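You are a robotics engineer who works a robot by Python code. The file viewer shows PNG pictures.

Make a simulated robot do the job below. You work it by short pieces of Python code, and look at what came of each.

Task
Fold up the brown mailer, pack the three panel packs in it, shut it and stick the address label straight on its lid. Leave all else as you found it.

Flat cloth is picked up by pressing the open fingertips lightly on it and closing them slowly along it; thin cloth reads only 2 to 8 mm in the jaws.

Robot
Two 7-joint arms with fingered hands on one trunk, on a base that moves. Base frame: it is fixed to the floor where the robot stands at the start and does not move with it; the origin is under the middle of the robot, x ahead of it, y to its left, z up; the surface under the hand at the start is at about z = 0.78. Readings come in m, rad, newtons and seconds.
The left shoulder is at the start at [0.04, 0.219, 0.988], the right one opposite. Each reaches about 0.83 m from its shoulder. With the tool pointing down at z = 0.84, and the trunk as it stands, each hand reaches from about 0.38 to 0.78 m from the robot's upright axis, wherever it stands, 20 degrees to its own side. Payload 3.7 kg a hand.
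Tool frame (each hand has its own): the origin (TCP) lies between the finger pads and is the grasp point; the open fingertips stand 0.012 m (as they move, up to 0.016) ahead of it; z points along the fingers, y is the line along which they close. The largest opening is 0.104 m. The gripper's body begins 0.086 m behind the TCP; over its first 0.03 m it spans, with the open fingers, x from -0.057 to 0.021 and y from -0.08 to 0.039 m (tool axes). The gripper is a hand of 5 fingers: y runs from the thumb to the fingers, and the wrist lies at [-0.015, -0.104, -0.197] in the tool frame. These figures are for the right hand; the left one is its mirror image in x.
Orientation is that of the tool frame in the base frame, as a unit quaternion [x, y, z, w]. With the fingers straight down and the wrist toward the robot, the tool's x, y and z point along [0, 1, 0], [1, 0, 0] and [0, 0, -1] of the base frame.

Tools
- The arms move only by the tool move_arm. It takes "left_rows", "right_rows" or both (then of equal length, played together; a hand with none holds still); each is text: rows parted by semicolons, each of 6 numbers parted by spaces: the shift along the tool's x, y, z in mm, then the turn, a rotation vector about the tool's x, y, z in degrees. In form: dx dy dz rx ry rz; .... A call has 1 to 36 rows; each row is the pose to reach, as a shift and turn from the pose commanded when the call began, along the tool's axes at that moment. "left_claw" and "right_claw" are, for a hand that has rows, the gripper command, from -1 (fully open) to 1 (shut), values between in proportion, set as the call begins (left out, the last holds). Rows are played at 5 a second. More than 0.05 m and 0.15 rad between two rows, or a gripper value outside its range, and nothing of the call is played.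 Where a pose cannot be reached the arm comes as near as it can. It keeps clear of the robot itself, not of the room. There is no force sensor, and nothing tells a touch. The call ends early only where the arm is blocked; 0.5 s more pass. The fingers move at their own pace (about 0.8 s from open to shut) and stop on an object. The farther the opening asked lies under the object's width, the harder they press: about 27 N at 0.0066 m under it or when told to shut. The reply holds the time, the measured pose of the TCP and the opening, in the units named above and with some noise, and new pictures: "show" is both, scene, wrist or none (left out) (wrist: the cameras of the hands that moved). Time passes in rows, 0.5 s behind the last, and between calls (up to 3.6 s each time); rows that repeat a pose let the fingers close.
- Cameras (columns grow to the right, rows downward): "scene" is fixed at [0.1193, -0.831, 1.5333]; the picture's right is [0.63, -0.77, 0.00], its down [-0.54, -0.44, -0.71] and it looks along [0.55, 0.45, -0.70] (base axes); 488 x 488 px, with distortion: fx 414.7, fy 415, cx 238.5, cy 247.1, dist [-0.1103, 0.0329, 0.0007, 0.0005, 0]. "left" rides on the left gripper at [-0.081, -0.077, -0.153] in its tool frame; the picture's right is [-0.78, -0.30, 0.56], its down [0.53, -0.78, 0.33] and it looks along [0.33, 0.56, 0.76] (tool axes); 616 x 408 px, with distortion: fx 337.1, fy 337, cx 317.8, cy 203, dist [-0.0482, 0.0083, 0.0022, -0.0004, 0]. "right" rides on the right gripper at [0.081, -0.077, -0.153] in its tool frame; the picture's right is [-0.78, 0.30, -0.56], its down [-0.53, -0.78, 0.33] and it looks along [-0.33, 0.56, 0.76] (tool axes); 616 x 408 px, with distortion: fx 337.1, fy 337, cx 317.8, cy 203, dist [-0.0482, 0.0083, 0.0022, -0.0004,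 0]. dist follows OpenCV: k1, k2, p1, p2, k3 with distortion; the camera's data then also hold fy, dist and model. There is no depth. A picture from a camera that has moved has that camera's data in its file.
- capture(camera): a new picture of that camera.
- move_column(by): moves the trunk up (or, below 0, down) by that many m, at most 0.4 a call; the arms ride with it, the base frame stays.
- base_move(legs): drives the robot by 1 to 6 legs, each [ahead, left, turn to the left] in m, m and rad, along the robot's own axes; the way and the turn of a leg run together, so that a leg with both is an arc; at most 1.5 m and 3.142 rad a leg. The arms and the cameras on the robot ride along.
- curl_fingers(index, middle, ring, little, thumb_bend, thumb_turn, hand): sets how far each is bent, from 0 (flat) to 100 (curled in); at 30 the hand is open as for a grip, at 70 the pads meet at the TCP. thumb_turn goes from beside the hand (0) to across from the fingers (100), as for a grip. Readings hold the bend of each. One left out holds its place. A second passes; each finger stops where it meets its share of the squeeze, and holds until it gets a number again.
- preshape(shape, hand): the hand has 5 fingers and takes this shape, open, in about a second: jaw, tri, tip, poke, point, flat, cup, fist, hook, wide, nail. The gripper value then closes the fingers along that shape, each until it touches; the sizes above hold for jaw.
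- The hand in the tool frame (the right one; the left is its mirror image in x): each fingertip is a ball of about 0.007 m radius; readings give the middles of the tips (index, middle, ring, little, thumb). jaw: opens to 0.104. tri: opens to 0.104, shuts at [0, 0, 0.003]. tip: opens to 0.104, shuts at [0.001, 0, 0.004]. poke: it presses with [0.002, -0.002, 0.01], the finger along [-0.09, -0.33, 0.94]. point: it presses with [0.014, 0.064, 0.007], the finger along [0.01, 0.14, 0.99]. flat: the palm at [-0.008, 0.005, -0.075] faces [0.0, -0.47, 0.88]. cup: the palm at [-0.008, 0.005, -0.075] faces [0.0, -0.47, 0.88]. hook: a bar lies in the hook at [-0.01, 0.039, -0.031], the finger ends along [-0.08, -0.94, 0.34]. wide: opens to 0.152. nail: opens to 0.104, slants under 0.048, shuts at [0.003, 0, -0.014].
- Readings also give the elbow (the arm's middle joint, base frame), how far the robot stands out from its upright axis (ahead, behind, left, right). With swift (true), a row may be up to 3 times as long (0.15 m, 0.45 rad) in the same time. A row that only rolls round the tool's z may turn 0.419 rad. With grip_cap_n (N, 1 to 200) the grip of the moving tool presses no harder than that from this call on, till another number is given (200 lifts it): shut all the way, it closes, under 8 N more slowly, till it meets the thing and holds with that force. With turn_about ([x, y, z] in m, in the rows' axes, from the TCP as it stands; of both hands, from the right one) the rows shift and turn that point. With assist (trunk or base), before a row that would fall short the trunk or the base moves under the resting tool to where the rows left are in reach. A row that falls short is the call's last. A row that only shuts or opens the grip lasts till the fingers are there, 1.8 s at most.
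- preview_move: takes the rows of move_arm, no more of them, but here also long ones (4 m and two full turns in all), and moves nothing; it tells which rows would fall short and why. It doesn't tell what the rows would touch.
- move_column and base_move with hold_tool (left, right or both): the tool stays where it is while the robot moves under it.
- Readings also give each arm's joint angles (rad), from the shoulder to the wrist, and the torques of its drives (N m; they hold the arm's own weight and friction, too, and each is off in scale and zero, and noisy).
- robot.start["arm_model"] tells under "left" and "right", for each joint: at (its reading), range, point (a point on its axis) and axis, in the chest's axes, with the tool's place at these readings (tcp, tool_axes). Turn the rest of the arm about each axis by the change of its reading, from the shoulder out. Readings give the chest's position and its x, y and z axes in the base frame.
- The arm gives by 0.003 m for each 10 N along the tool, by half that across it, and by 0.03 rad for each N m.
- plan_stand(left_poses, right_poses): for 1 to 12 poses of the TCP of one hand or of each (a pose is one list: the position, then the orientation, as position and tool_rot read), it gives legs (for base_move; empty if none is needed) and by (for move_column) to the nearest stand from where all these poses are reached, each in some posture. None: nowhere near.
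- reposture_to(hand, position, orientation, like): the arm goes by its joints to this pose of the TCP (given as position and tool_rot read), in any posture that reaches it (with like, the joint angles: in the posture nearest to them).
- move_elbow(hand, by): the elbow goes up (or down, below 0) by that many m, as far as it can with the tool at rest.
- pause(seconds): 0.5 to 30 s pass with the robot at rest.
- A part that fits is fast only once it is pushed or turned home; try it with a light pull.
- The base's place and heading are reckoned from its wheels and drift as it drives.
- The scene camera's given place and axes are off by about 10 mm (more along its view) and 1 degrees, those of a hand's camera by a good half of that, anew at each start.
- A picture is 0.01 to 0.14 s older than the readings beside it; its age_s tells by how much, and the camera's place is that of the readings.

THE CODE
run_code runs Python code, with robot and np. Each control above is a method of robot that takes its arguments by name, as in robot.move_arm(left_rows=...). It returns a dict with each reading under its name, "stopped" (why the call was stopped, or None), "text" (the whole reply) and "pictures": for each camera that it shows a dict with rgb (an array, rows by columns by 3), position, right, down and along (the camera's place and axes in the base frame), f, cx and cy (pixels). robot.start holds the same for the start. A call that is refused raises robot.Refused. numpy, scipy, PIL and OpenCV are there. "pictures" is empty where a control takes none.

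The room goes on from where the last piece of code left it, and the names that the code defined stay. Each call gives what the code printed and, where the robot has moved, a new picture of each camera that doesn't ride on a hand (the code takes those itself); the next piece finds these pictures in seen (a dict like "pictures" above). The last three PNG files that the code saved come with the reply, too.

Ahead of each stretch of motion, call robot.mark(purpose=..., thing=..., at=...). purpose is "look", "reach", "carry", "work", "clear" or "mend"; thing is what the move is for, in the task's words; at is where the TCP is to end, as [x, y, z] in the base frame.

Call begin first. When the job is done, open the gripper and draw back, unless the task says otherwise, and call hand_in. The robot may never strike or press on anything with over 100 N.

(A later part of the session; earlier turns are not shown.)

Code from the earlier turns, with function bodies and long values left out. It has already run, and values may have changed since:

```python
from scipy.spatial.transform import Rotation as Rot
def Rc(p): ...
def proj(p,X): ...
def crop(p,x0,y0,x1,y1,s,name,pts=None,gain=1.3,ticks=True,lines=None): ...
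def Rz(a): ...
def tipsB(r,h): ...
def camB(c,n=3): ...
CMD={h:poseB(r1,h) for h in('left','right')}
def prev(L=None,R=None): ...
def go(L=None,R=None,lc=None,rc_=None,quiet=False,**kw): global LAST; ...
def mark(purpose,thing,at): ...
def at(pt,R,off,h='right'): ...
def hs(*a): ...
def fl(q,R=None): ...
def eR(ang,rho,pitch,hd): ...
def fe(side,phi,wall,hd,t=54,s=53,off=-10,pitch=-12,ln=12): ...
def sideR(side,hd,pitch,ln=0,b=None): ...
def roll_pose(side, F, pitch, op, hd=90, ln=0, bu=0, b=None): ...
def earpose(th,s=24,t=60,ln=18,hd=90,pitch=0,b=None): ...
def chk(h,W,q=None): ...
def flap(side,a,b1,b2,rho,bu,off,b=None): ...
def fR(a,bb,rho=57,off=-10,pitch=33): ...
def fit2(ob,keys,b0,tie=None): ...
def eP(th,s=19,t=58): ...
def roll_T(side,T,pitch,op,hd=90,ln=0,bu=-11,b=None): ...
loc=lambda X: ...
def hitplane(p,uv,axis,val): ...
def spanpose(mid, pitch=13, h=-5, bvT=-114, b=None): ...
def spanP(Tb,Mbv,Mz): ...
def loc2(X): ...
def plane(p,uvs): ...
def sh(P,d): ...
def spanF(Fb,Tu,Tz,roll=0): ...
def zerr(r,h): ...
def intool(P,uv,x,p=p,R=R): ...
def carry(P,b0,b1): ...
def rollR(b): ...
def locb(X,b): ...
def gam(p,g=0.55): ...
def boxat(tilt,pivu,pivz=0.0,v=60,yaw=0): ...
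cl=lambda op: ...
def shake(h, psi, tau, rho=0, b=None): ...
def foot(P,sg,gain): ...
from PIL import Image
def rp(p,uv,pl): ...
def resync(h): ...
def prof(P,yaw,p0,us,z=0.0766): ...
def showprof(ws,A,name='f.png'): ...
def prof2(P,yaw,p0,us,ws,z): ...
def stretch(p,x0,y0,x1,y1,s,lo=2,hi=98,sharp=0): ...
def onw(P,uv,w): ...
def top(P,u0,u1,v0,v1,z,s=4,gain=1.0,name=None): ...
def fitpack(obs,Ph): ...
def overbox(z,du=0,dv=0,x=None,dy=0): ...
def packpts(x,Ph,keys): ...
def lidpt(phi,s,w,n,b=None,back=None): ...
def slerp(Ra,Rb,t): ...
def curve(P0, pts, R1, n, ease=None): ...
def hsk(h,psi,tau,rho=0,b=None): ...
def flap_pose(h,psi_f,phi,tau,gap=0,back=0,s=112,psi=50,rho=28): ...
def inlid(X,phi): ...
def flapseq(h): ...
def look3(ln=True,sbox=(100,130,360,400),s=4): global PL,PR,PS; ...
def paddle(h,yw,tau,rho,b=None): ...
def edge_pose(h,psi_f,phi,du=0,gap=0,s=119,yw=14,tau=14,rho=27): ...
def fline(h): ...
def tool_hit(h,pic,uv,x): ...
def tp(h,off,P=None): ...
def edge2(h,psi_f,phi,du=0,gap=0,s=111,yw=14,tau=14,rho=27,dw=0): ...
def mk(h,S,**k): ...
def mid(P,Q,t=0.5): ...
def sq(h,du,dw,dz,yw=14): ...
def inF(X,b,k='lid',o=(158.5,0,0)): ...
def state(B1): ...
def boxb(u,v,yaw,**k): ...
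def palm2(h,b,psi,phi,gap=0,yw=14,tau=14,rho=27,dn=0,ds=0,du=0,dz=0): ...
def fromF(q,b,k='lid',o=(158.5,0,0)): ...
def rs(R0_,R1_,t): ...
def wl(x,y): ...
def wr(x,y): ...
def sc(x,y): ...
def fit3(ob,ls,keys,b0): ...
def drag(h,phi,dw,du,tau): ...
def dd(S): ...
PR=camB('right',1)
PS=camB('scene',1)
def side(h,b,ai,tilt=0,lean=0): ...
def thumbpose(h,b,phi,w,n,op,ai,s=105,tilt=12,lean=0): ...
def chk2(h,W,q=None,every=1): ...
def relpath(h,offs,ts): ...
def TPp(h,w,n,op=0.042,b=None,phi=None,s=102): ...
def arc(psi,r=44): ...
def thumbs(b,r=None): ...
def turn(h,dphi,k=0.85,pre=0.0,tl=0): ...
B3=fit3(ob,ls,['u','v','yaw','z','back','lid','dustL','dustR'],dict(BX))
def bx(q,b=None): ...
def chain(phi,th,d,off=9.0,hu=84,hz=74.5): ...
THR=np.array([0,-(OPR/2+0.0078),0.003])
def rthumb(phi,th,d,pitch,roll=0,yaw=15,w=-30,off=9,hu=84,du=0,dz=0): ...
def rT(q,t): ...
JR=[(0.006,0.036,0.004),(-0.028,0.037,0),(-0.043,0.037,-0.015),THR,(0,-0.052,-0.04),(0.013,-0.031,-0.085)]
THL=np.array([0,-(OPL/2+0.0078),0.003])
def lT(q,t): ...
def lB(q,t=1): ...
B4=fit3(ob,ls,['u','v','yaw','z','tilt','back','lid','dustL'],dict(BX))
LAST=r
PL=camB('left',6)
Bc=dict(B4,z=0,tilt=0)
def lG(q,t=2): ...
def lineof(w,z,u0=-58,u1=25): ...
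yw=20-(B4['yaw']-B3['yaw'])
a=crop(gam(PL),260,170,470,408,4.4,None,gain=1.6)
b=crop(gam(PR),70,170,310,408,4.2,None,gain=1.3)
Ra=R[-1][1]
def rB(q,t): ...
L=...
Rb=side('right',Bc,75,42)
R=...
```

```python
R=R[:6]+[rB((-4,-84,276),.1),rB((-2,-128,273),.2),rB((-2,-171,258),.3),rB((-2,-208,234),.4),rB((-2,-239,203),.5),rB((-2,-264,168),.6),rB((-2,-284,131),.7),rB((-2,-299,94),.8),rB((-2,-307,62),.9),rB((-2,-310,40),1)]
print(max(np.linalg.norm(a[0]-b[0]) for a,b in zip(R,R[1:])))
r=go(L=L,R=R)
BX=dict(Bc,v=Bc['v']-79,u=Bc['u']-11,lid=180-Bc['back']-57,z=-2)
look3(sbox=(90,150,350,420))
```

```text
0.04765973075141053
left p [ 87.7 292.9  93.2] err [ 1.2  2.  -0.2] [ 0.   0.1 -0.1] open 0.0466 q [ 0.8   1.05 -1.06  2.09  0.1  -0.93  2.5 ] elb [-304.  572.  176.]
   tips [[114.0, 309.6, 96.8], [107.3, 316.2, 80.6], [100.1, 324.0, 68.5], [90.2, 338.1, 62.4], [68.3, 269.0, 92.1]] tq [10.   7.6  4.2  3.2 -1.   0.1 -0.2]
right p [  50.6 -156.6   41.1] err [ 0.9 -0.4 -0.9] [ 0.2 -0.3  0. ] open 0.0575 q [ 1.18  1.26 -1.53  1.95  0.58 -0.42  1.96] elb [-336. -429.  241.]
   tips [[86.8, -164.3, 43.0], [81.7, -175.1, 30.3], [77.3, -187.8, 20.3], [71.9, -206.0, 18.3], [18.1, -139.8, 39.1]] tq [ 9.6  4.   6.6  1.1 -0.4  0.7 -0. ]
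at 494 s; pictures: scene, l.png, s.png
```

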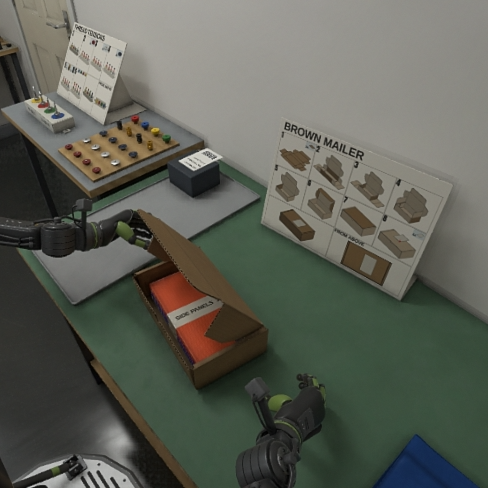

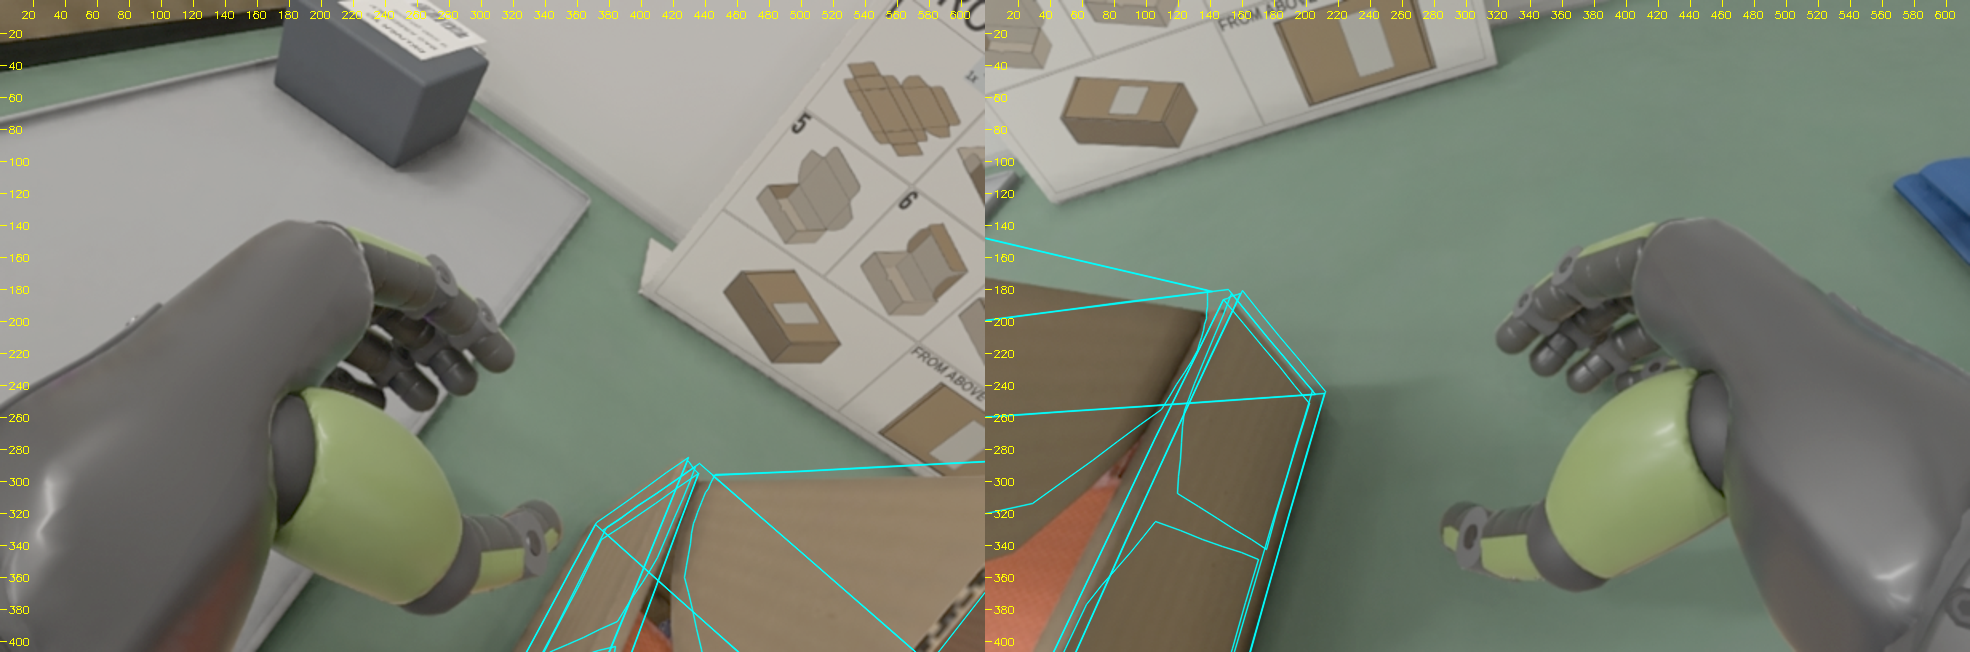

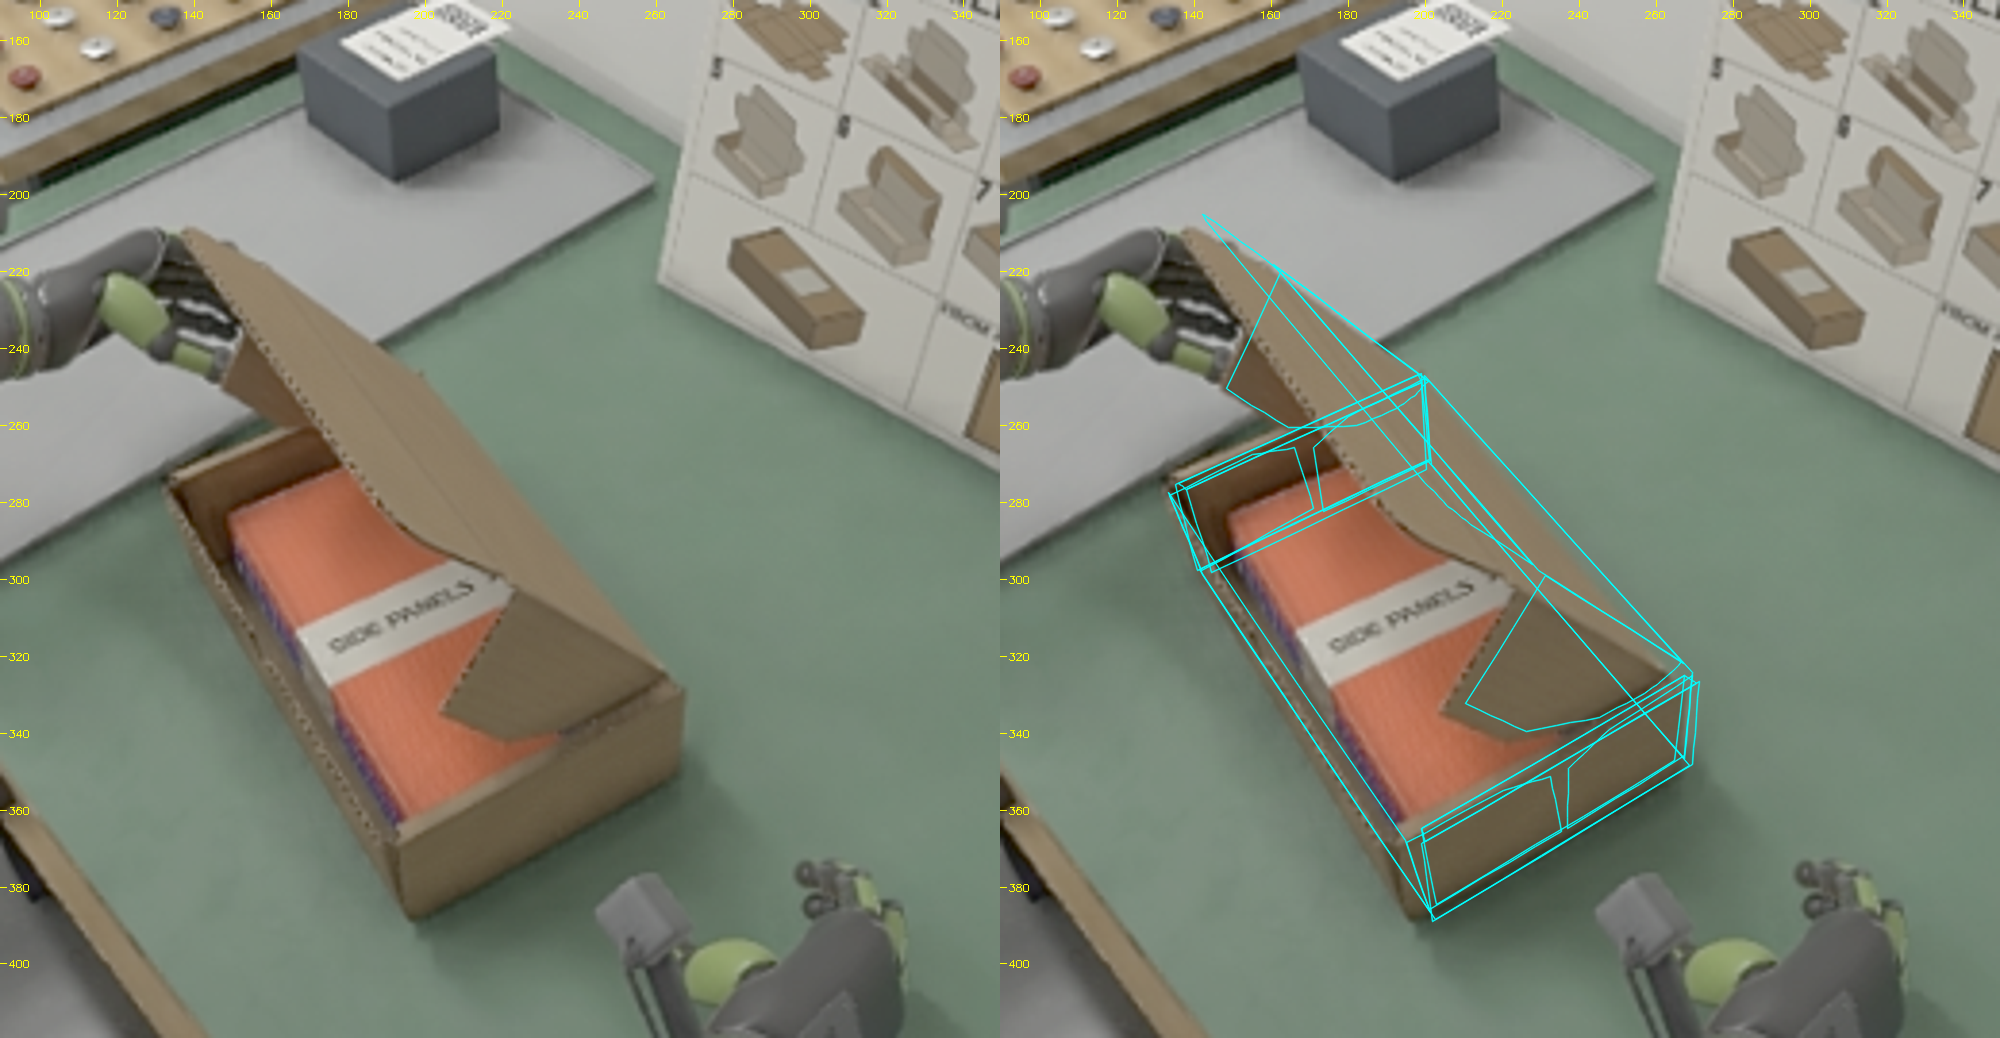

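```python
a=crop(gam(PS),125,200,215,330,7.5,None,gain=1.4); b=crop(gam(PS),160,285,280,395,9,None,gain=1.4)
Image.fromarray(hs(a,b)).save('s.png')
def sc2(x,y): return (90+x/3.846,150+y/3.846)
ob=[(PS,'front',(-158.5,134),sc2(163,490)),(PS,'front',(-158.5,-134),sc2(381,841)),(PS,'base',(-80.5,-139),sc2(414,920)),(PS,'base',(80.5,-139),sc2(681,768)),(PS,'outR',(82,-215),sc2(684,690)),(PS,'outL',(82,215),sc2(421,372)),
(PS,'dustR',(286,-196),sc2(441,713)),(PS,'dustR',(310,-126.5),sc2(513,588)),(PS,'dustL',(286,196),sc2(220,381)),(PS,'dustR',(229,-196),sc2(505,740)),
(PL,'outL',(82,215),wl(690,463)),(PL,'base',(80.5,139),wl(583,530)),(PL,'lid',(158.5,126.5),wl(706,479)),(PR,'lid',(158.5,-126.5),wr(1205,314)),(PR,'base',(80.5,-139),wr(1326,405))]
B5=fit3(ob,[],['u','v','yaw','z','back','lid','dustL','dustR'],dict(BX))
print(180-B5['back']-B5['lid'],locb(tipsB(LAST,'right')[4],B5),locb(tipsB(LAST,'left')[4],B5))
PSa=PS; BXa=B5
```

```text
{'u': 47.5, 'v': 90.1, 'yaw': -9.7, 'z': -4.5, 'back': 91.3, 'lid': 32.2, 'dustL': 89.4, 'dustR': 88.5} res [0.1, -0.3, 0.9, 0.4, 0.5, 0.5, -1.3, 1.4, 0.2, -0.0, -0.5, 0.6, -0.2, 0.1, 1.7, -0.4, -2.4, 0.8, -0.3, 0.3, -3.6, -1.9, 5.8, -2.7, 0.5, 1.7, 0.5, -0.6, -2.4, 2.3]
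56.50372548529144 [   9.749 -231.638   43.571] [ -9.53  179.837  96.523]
at 494 s; pictures: s.png
```

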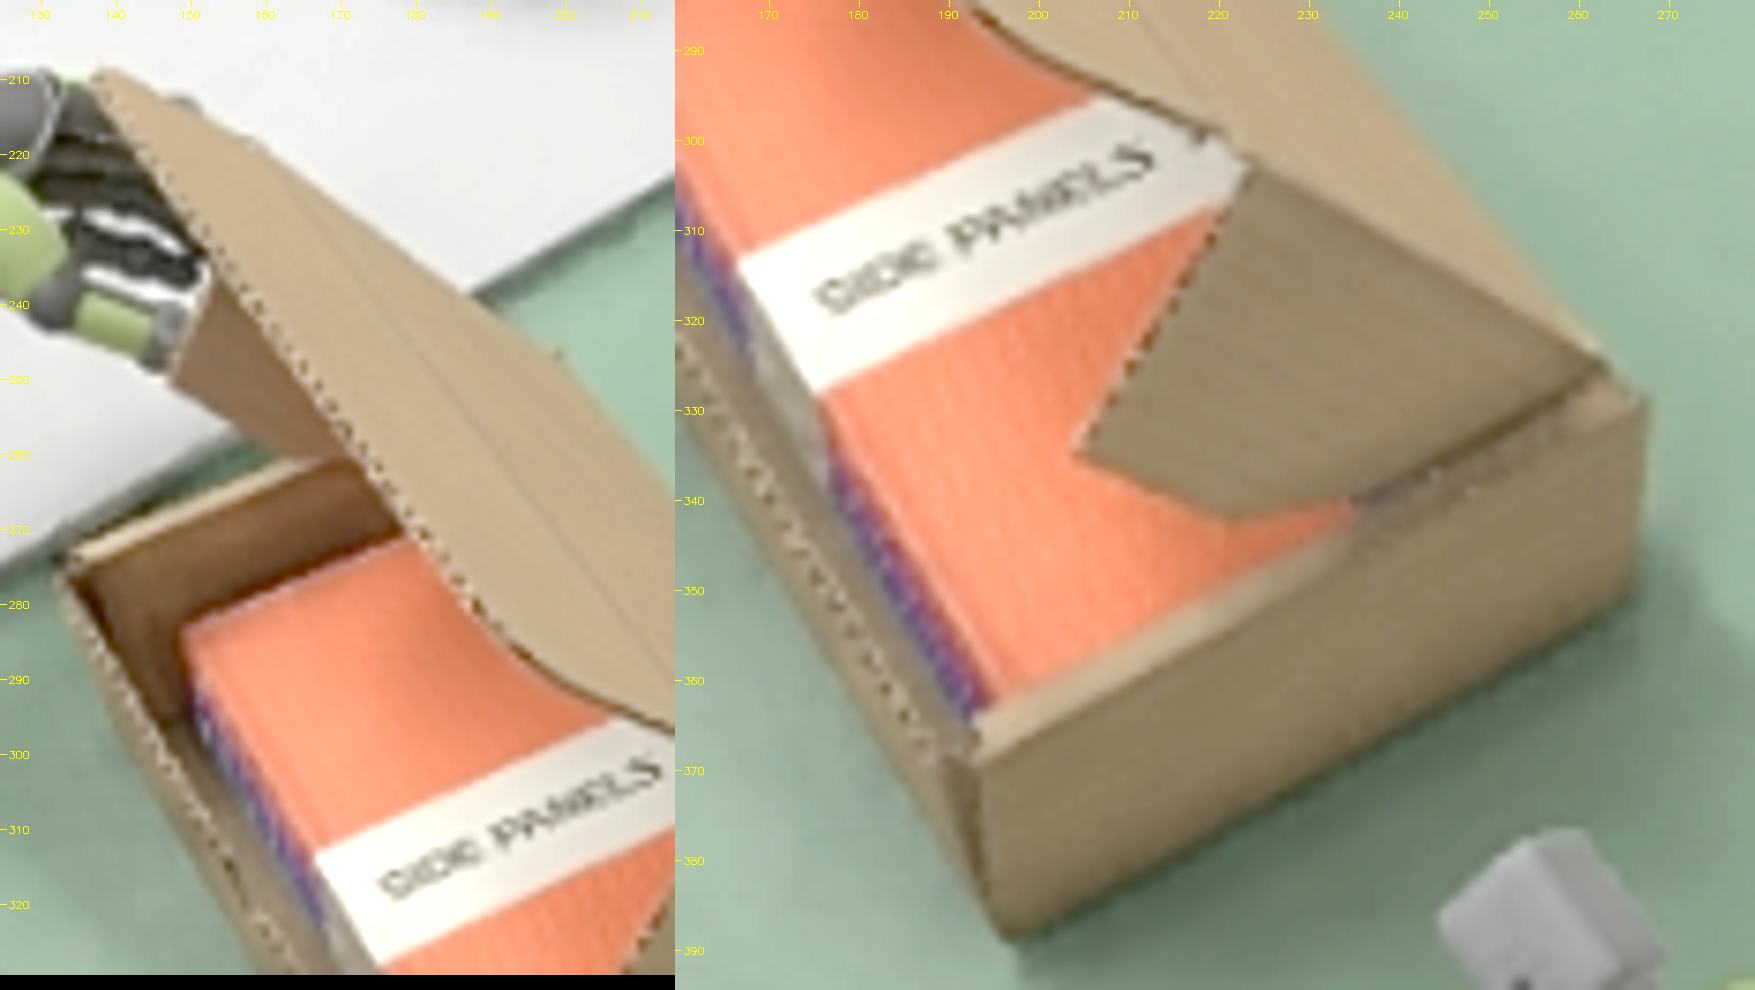

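```python
import inspect
print(B5, Bc)
print(THR,THL)
print(CMD)
look3()
```

```text
{'u': np.float64(47.466659755065685), 'v': np.float64(90.13424844687422), 'yaw': np.float64(-9.688314429487502), 'z': np.float64(-4.4700645805499395), 'tilt': 0, 'roll': 0, 'front': 84.5, 'back': np.float64(91.26287726697328), 'lid': np.float64(32.23339724773528), 'tuck': 0.0, 'feL': 90, 'beL': 90, 'outL': 90, 'topL': 90, 'inL': 90, 'dustL': np.float64(89.37693920380686), 'feR': np.float64(86.8999028249488), 'beR': np.float64(88.70641252431078), 'outR': 90, 'topR': 90, 'inR': 90, 'dustR': np.float64(88.53844581164019)} {'u': np.float64(62.34236460591516), 'v': np.float64(166.90334644975056), 'yaw': np.float64(-8.09075196797817), 'z': 0, 'tilt': 0, 'roll': 0, 'front': 84.5, 'back': np.float64(89.3910776682805), 'lid': np.float64(32.59397881782946), 'tuck': 0.0, 'feL': 90, 'beL': 90, 'outL': 90, 'topL': 90, 'inL': 90, 'dustL': np.float64(95.059785493115), 'feR': np.float64(86.8999028249488), 'beR': np.float64(88.70641252431078), 'outR': 90, 'topR': 90, 'inR': 90, 'dustR': 89}
[ 0.    -0.037  0.003] [ 0.    -0.031  0.003]
{'left': (array([0.086, 0.291, 0.093]), array([[-0.331,  0.708,  0.623],
       [ 0.332,  0.706, -0.625],
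       [-0.883, -0.   , -0.469]])), 'right': (array([ 0.05 , -0.156,  0.042]), array([[ 0.262,  0.92 ,  0.291],
       [ 0.616, -0.392,  0.684],
       [ 0.743, -0.   , -0.669]]))}
at 494 s; pictures: l.png, s.png
```

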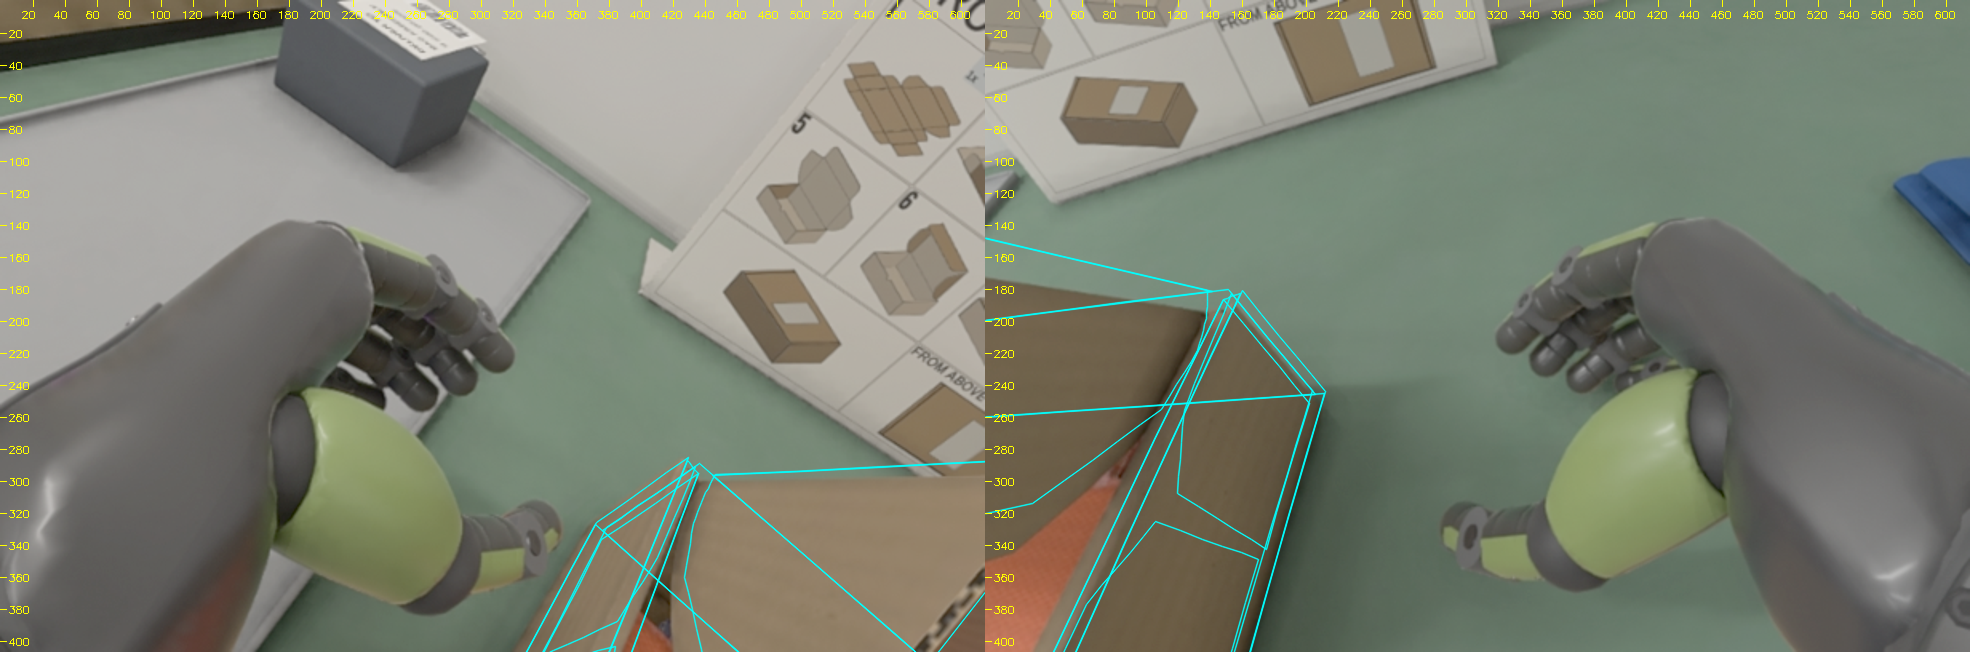

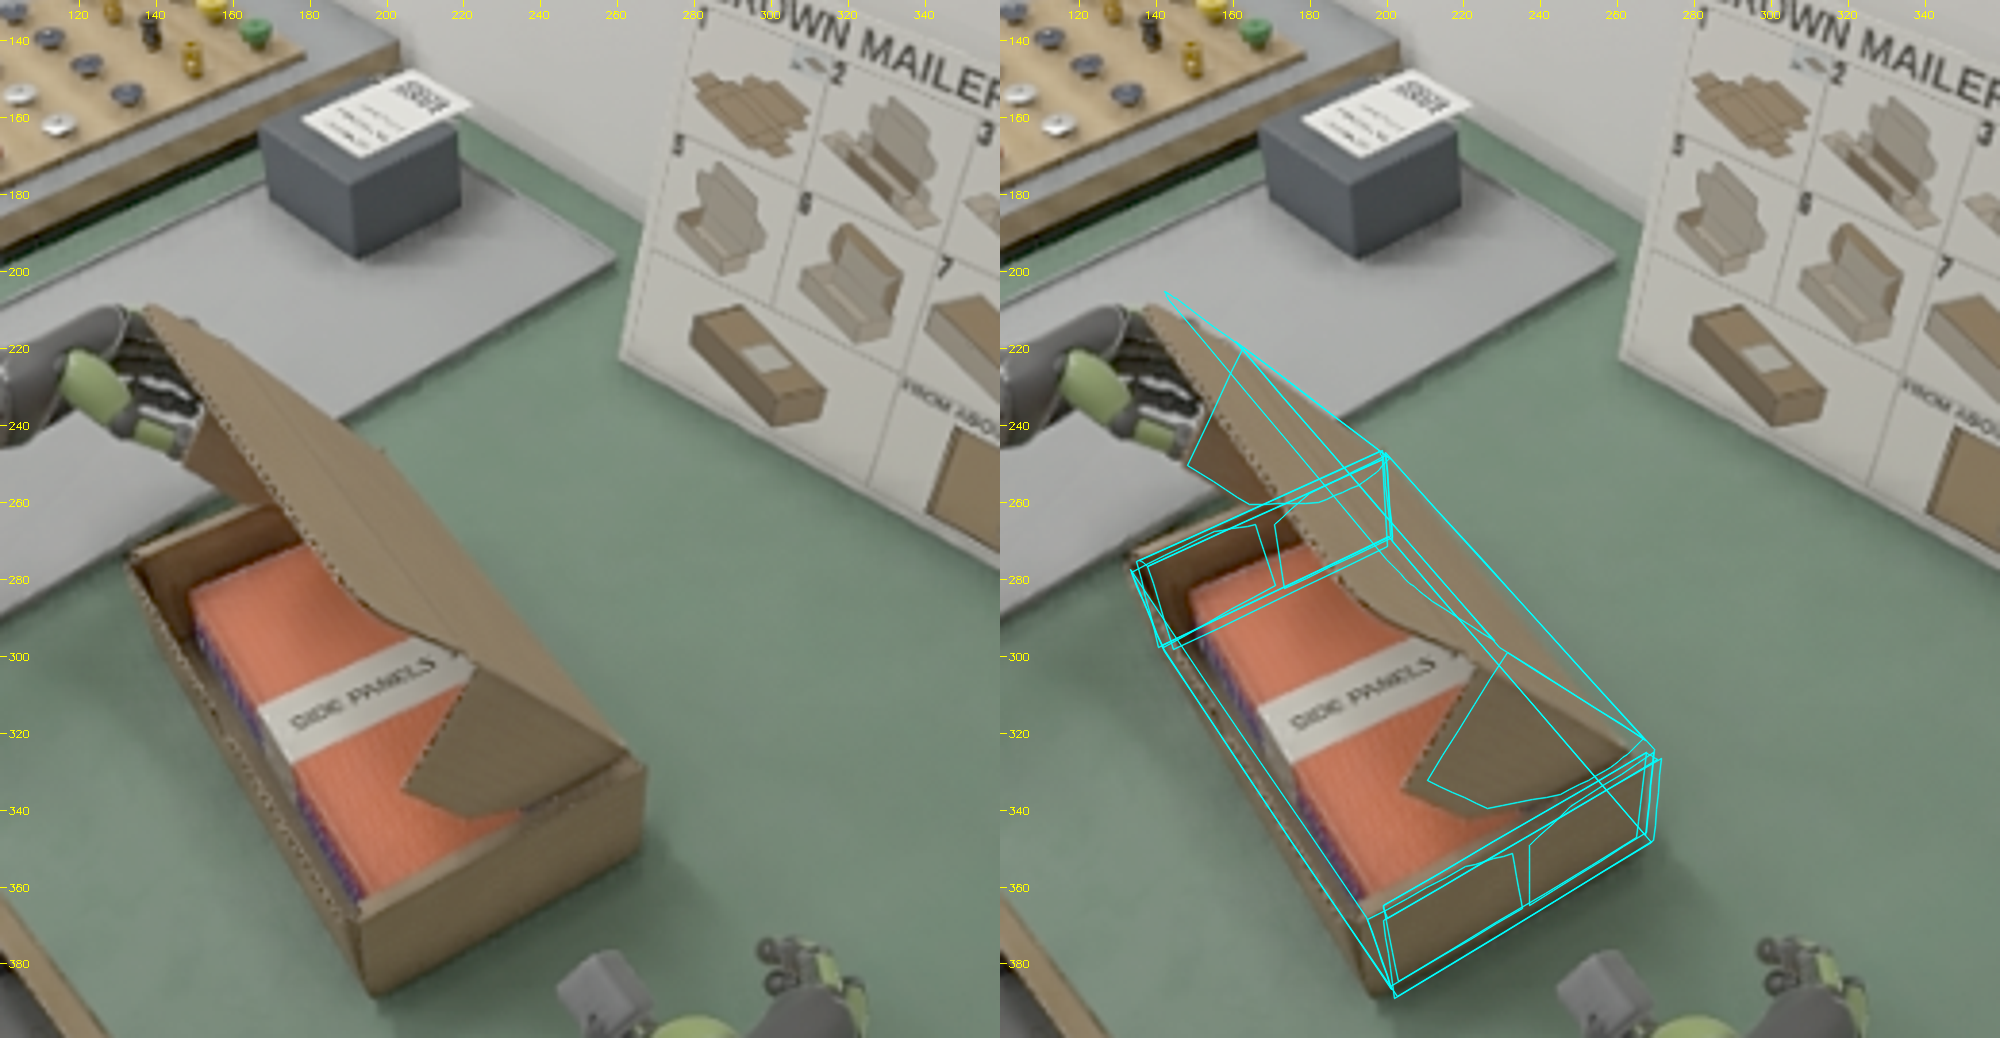

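```python
Bc=dict(B5,z=0)
yw=np.radians(Bc['yaw'])
eu=np.array([np.cos(yw),np.sin(yw),0]); ew=np.array([-np.sin(yw),np.cos(yw),0]); ez=np.array([0,0,1.])
PR0=CMD['right']; PL0=CMD['left']
WR=[sh(PR0,ew*49.2-eu*4),sh(PR0,ew*98.5-eu*6.5),sh(PR0,ew*121-eu*6.5),sh(PR0,ew*128-eu*6.5)]
WL=[sh(PL0,ew*28+ez*28),sh(PL0,ew*50+ez*52),sh(PL0,ew*58+ez*60),sh(PL0,ew*60+ez*62)]
print(prev(WL,WR))
print(thumbs(Bc))
print(tipsB(LAST,'right'))
print([np.round(locb(t*1000 if abs(t).max()<5 else t,Bc),1) for t in tipsB(LAST,'right')])
```

```text
every row is in reach
left fingertips at the last pose, as now bent (base frame): [[0.615, -0.144, 0.943], [0.611, -0.138, 0.928], [0.604, -0.128, 0.915], [0.596, -0.113, 0.908], [0.564, -0.178, 0.938]]
right fingertips at the last pose, as now bent (base frame): [[0.548, -0.544, 0.828], [0.542, -0.554, 0.816], [0.536, -0.566, 0.805], [0.528, -0.584, 0.803], [0.483, -0.511, 0.824]]
None
left thumb in flap [ 60.5  66.5 -52.6] in lid [ 60.5 179.8  65.9] fingers [[43.0, 228.0, 31.0], [34.0, 233.0, 47.0], [29.0, 239.0, 61.0], [30.0, 252.0, 74.0]] open 0.0466
right thumb in flap [   5.7  -81.7 -103.1] in lid [   5.7 -231.6   79. ] fingers [[-31.0, -244.0, 17.0], [-40.0, -256.0, 27.0], [-47.0, -269.0, 34.0], [-47.0, -288.0, 37.0]] open 0.0575
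None
[[ 0.087 -0.164  0.043]
 [ 0.082 -0.175  0.03 ]
 [ 0.077 -0.188  0.02 ]
 [ 0.072 -0.206  0.018]
 [ 0.018 -0.14   0.039]]
[array([ 113168.6, -147443.1,   42985.6]), array([ 109973.5, -158955.8,   30316.3]), array([ 107800.2, -172178.1,   20261.1]), array([ 105490.5, -191023.2,   18318.4]), array([  41338.7, -134898. ,   39101.2])]
at 494 s; pictures: scene
```

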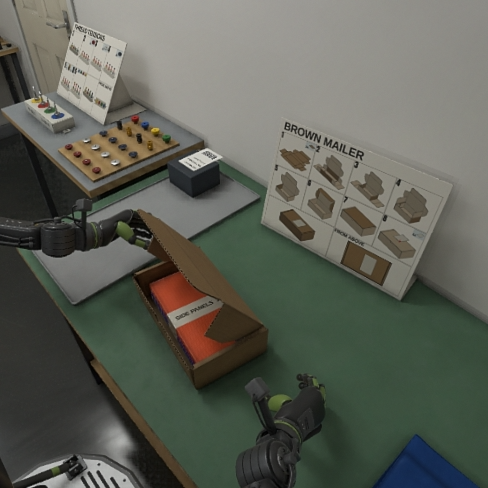

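```python
mark('mend','three panel packs (jog them clear of the left flap)',WR[-1][0]*1000)
r=go(WL,WR)
look3(False)
```

```text
left p [104.6 348.4 155.8] err [-0.1  0.3  0.4] [ 0.  -0.   0.1] open 0.0466 q [ 0.94  1.19 -1.02  2.04  0.39 -0.81  2.35] elb [-323.  593.  222.]
   tips [[130.8, 365.2, 159.5], [124.2, 371.7, 143.2], [117.0, 379.5, 131.1], [107.1, 393.5, 125.1], [85.3, 324.4, 154.6]] tq [10.2  8.2  4.5  1.6 -0.8  0.3 -0.2]
right p [ 85.1 -31.3  42.9] err [2.5 1.  0.9] [ 0.1 -0.5  0.2] open 0.06 q [ 1.11  0.9  -1.42  1.91  0.41 -0.73  2.11] elb [-250. -372.  200.]
   tips [[121.3, -38.9, 44.9], [116.3, -49.7, 32.2], [111.9, -62.4, 22.2], [106.5, -80.6, 20.3], [52.7, -13.9, 40.0]] tq [12.8  2.4  6.6  2.  -0.6  0.6  0. ]
at 496 s; pictures: scene, l.png, s.png
```

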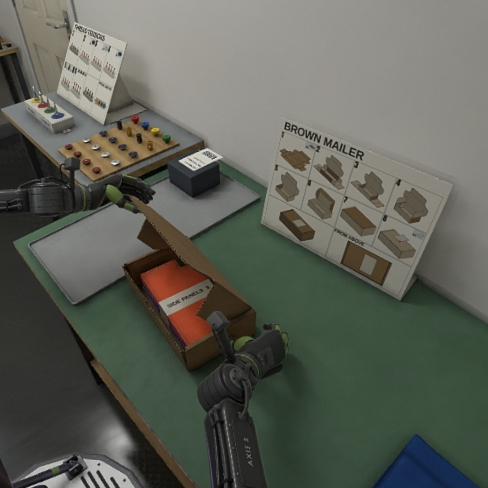

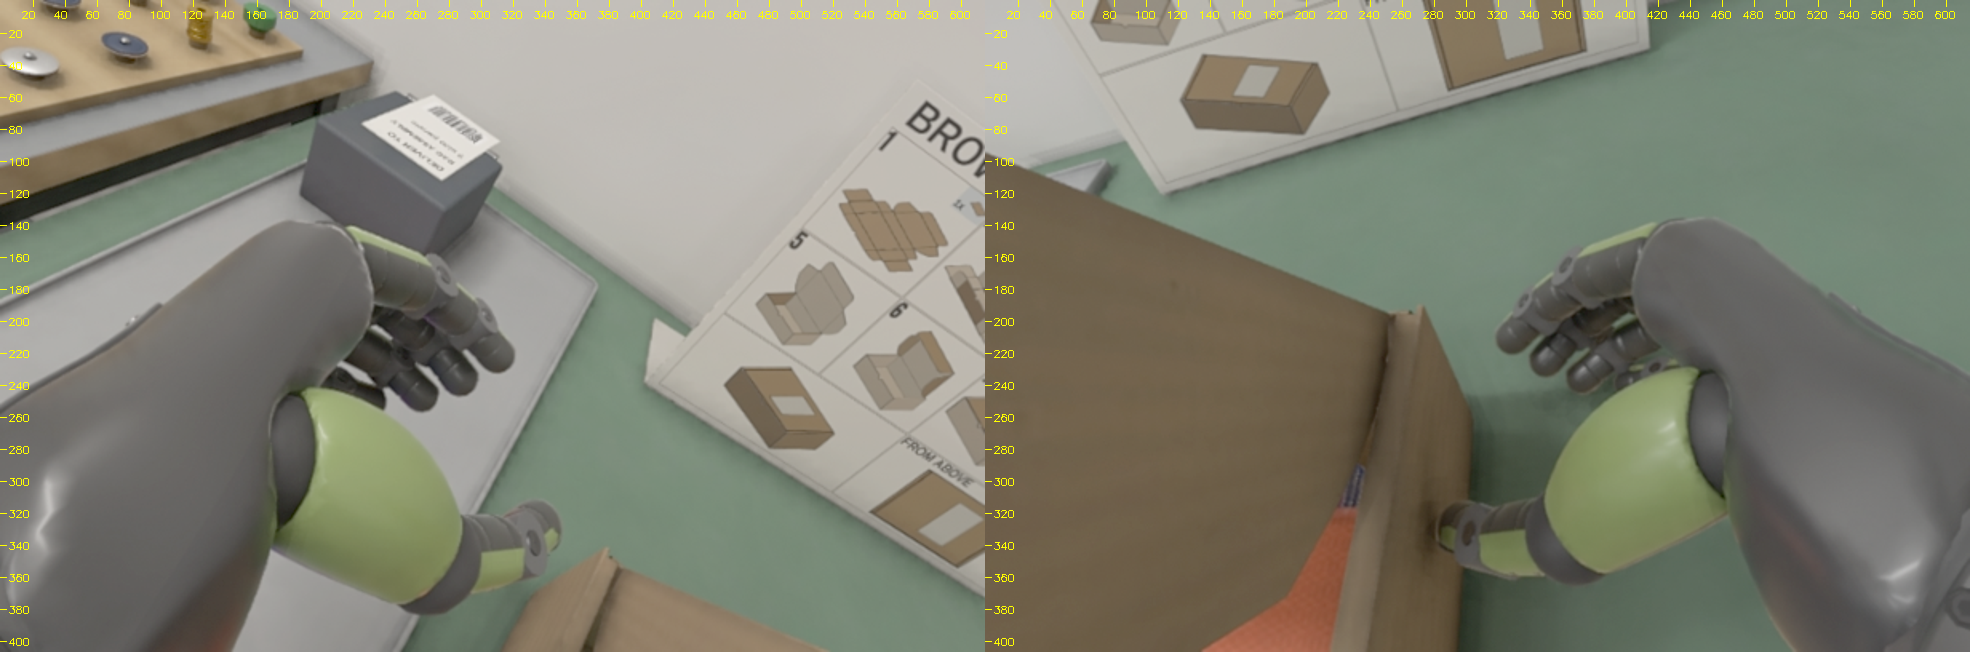

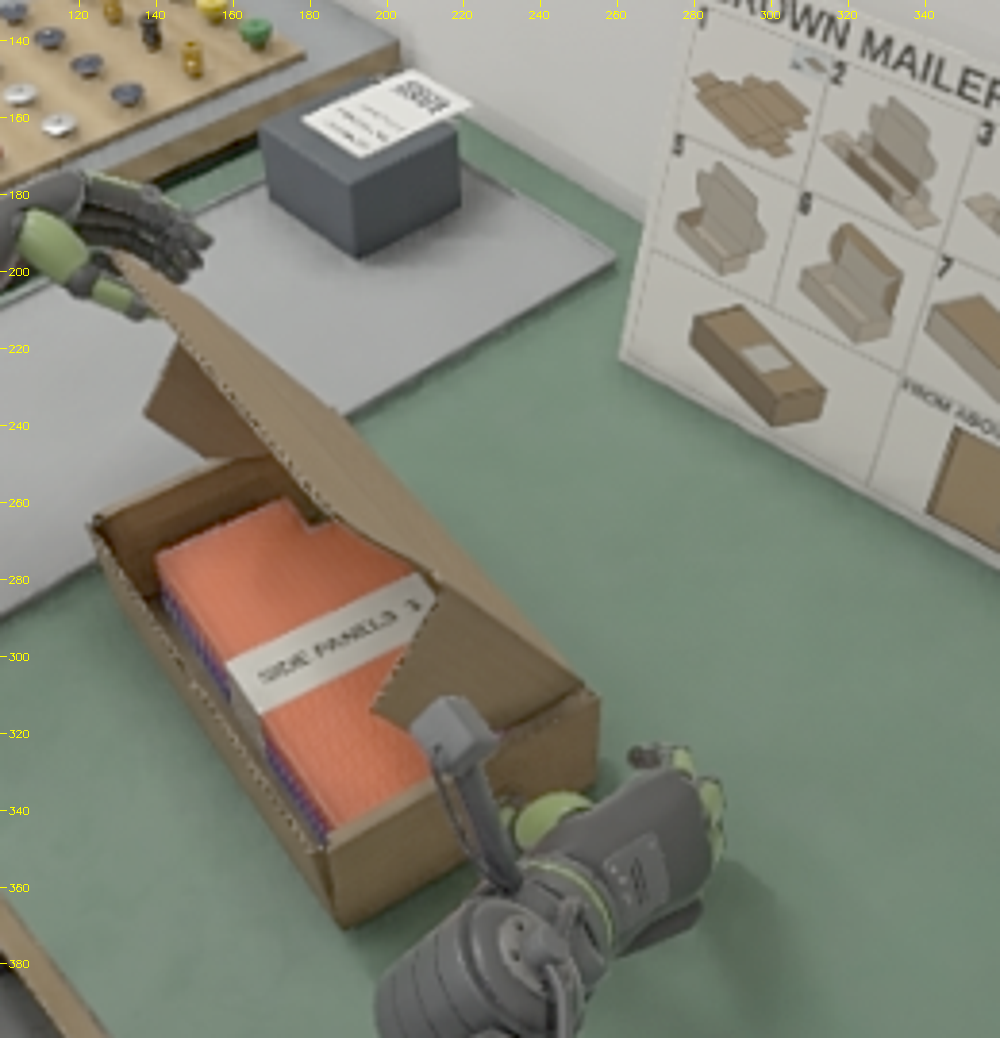

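```python
import cv2
from PIL import Image
PSb=camB('scene',8)
def rect(P,b,z,bu0,bu1,w0,w1,s=4):
    yw=np.radians(b['yaw']); eu=np.array([np.cos(yw),np.sin(yw)]); ew=np.array([-np.sin(yw),np.cos(yw)])
    W=np.arange(w1,w0,-1/s); U=np.arange(bu1,bu0,-1/s)
    ww,uu=np.meshgrid(W,U)
    X=np.stack([b['u']+uu*eu[0]+ww*ew[0], b['v']+uu*eu[1]+ww*ew[1], np.full_like(uu,z)],-1).reshape(-1,3)/1000
    uv=proj(P,X).reshape(uu.shape+(2,)).astype(np.float32)
    return cv2.remap(P['rgb'].astype(np.float32),uv[...,0],uv[...,1],cv2.INTER_CUBIC)
print(proj(PSb,np.array([[0.05,0.13,0.04]])))
b6=dict(Bc); b6['u']+=eu[0]*0+ew[0]*44; b6['v']+=ew[1]*44
ims=[]
for z in (76.5,43.5):
    a=rect(PSa,Bc,z,-110,110,-160,160,3); b=rect(PSb,b6,z,-110,110,-160,160,3)
    ims.append(np.hstack([a,b]))
Image.fromarray(np.clip(np.vstack(ims)*1.4,0,255).astype(np.uint8)).save('a.png')
```

```text
[[187.428 298.833]]
at 496 s; pictures: a.png
```

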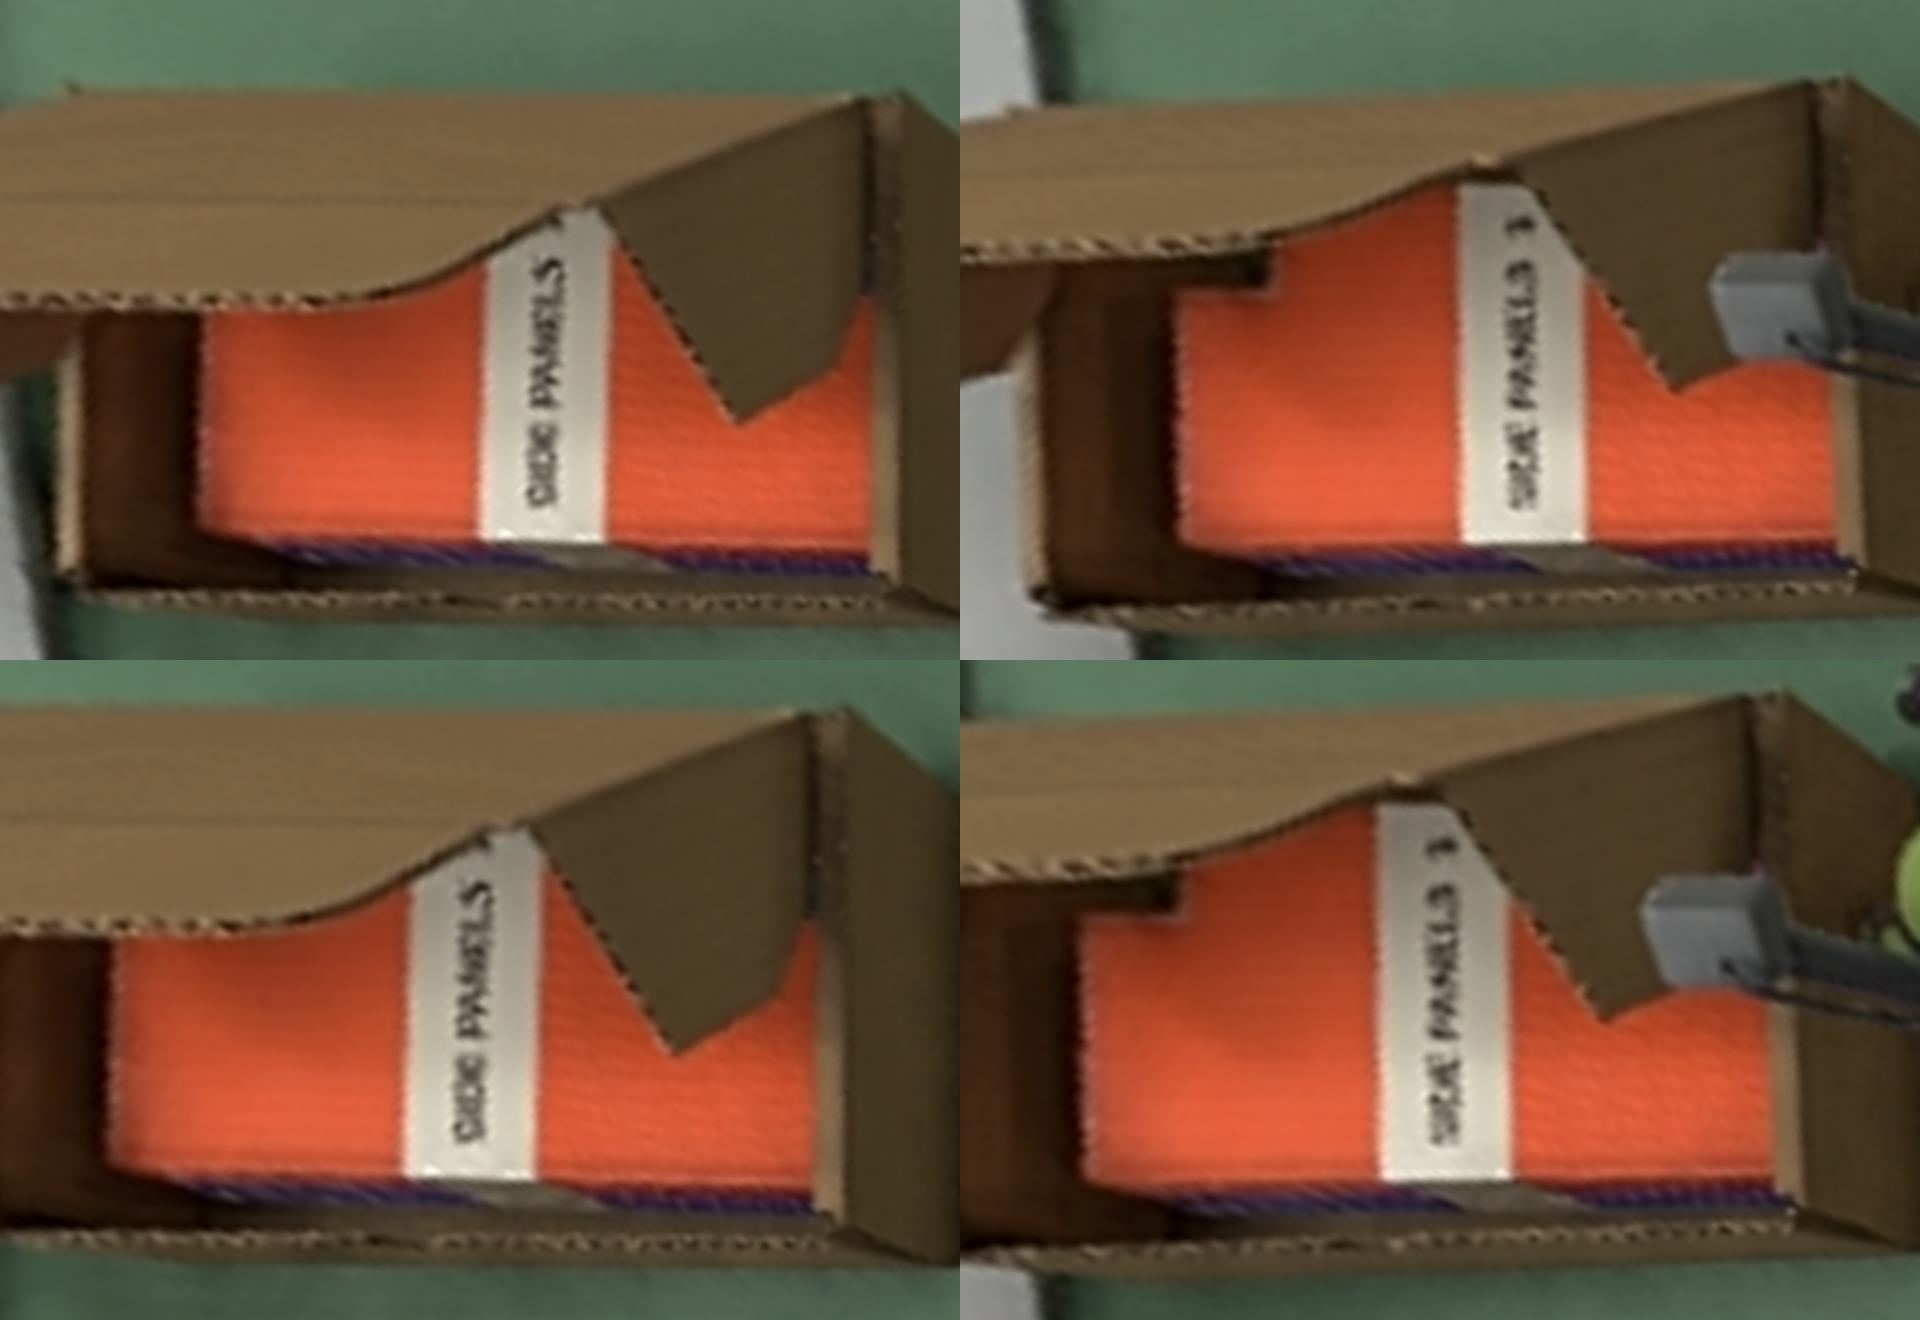

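```python
from scipy.optimize import least_squares
from scipy.ndimage import gaussian_filter
def samp(P,b,Q):
    yw=np.radians(b['yaw']); eu=np.array([np.cos(yw),np.sin(yw)]); ew=np.array([-np.sin(yw),np.cos(yw)])
    X=np.stack([b['u']+Q[:,0]*eu[0]+Q[:,1]*ew[0], b['v']+Q[:,0]*eu[1]+Q[:,1]*ew[1], Q[:,2]],-1)/1000
    uv=proj(P,X).astype(np.float32)
    from scipy.ndimage import map_coordinates
    im=gaussian_filter(P['rgb'].astype(np.float32),(0.5,0.5,0))
    return np.stack([map_coordinates(im[...,c],[uv[:,1],uv[:,0]],order=3) for c in range(3)],-1)
def grid(bu0,bu1,w0,w1,z,st=1.0):
    a,b=np.meshgrid(np.arange(bu0,bu1,st),np.arange(w0,w1,st)); return np.stack([a.ravel(),b.ravel(),np.full(a.size,z)],-1)
b6=dict(Bc); b6['u']+=ew[0]*45.2-1.7*eu[0]; b6['v']+=ew[1]*45.2-1.7*eu[1]; b6['yaw']+=2.7
ims=[]
for z in (76.5,43.5):
    a=rect(PSa,Bc,z,-110,110,-160,160,3); b=rect(PSb,b6,z,-110,110,-160,160,3)
    ims.append(np.vstack([a,b]))
Image.fromarray(np.clip(np.hstack(ims)*1.4,0,255).astype(np.uint8)).save('a.png')
def prof(P,b,bu0,bu1,w0,w1,z):
    W=np.arange(w0,w1,0.25); U=np.arange(bu0,bu1,1.0)
    a,c=np.meshgrid(U,W); Q=np.stack([a.ravel(),c.ravel(),np.full(a.size,z)],-1)
    return W,samp(P,b,Q).reshape(len(W),len(U),3).mean(1)
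def edge(P,b,bu0,bu1,w0,w1,z,ch,sgn):
    W,I=prof(P,b,bu0,bu1,w0,w1,z); v=I@np.array(ch); g=np.gradient(gaussian_filter(v,2))*sgn
    i=np.argmax(g); m=(g>0.5*g[i])&(abs(W-W[i])<4); return (W[m]*g[m]).sum()/g[m].sum()
for nm,P,b in (('before',PSa,Bc),('after',PSb,b6)):
    print(nm,'left wall inner rim',edge(P,b,-70,-25,126,140,76.5,(1,1,1),1),'right wall inner rim',edge(P,b,-70,-25,-140,-122,76.5,(-1,1,0),-1),
     'band L',edge(P,b,-55,-10,12,35,43.5,(0,1,1),-1),edge(P,b,-10,15,12,35,43.5,(0,1,1),-1),'band R',edge(P,b,-55,-10,-30,-10,43.5,(0,1,1),1),'orange L',edge(P,b,-50,-25,110,135,43.5,(1,0,0),-1),edge(P,b,-15,10,110,135,43.5,(1,0,0),-1))
```

```text
before left wall inner rim 133.554829290508 right wall inner rim -130.2131081873877 band L 25.1268902039702 24.114248694311005 band R -18.531208859141984 orange L 123.97883359332967 122.98612801055184
after left wall inner rim 134.24047775999722 right wall inner rim -130.10403851493842 band L 20.8354776790529 19.482174494343017 band R -22.881961635121336 orange L 119.85292229838264 118.51807626229535
at 496 s; pictures: a.png
```

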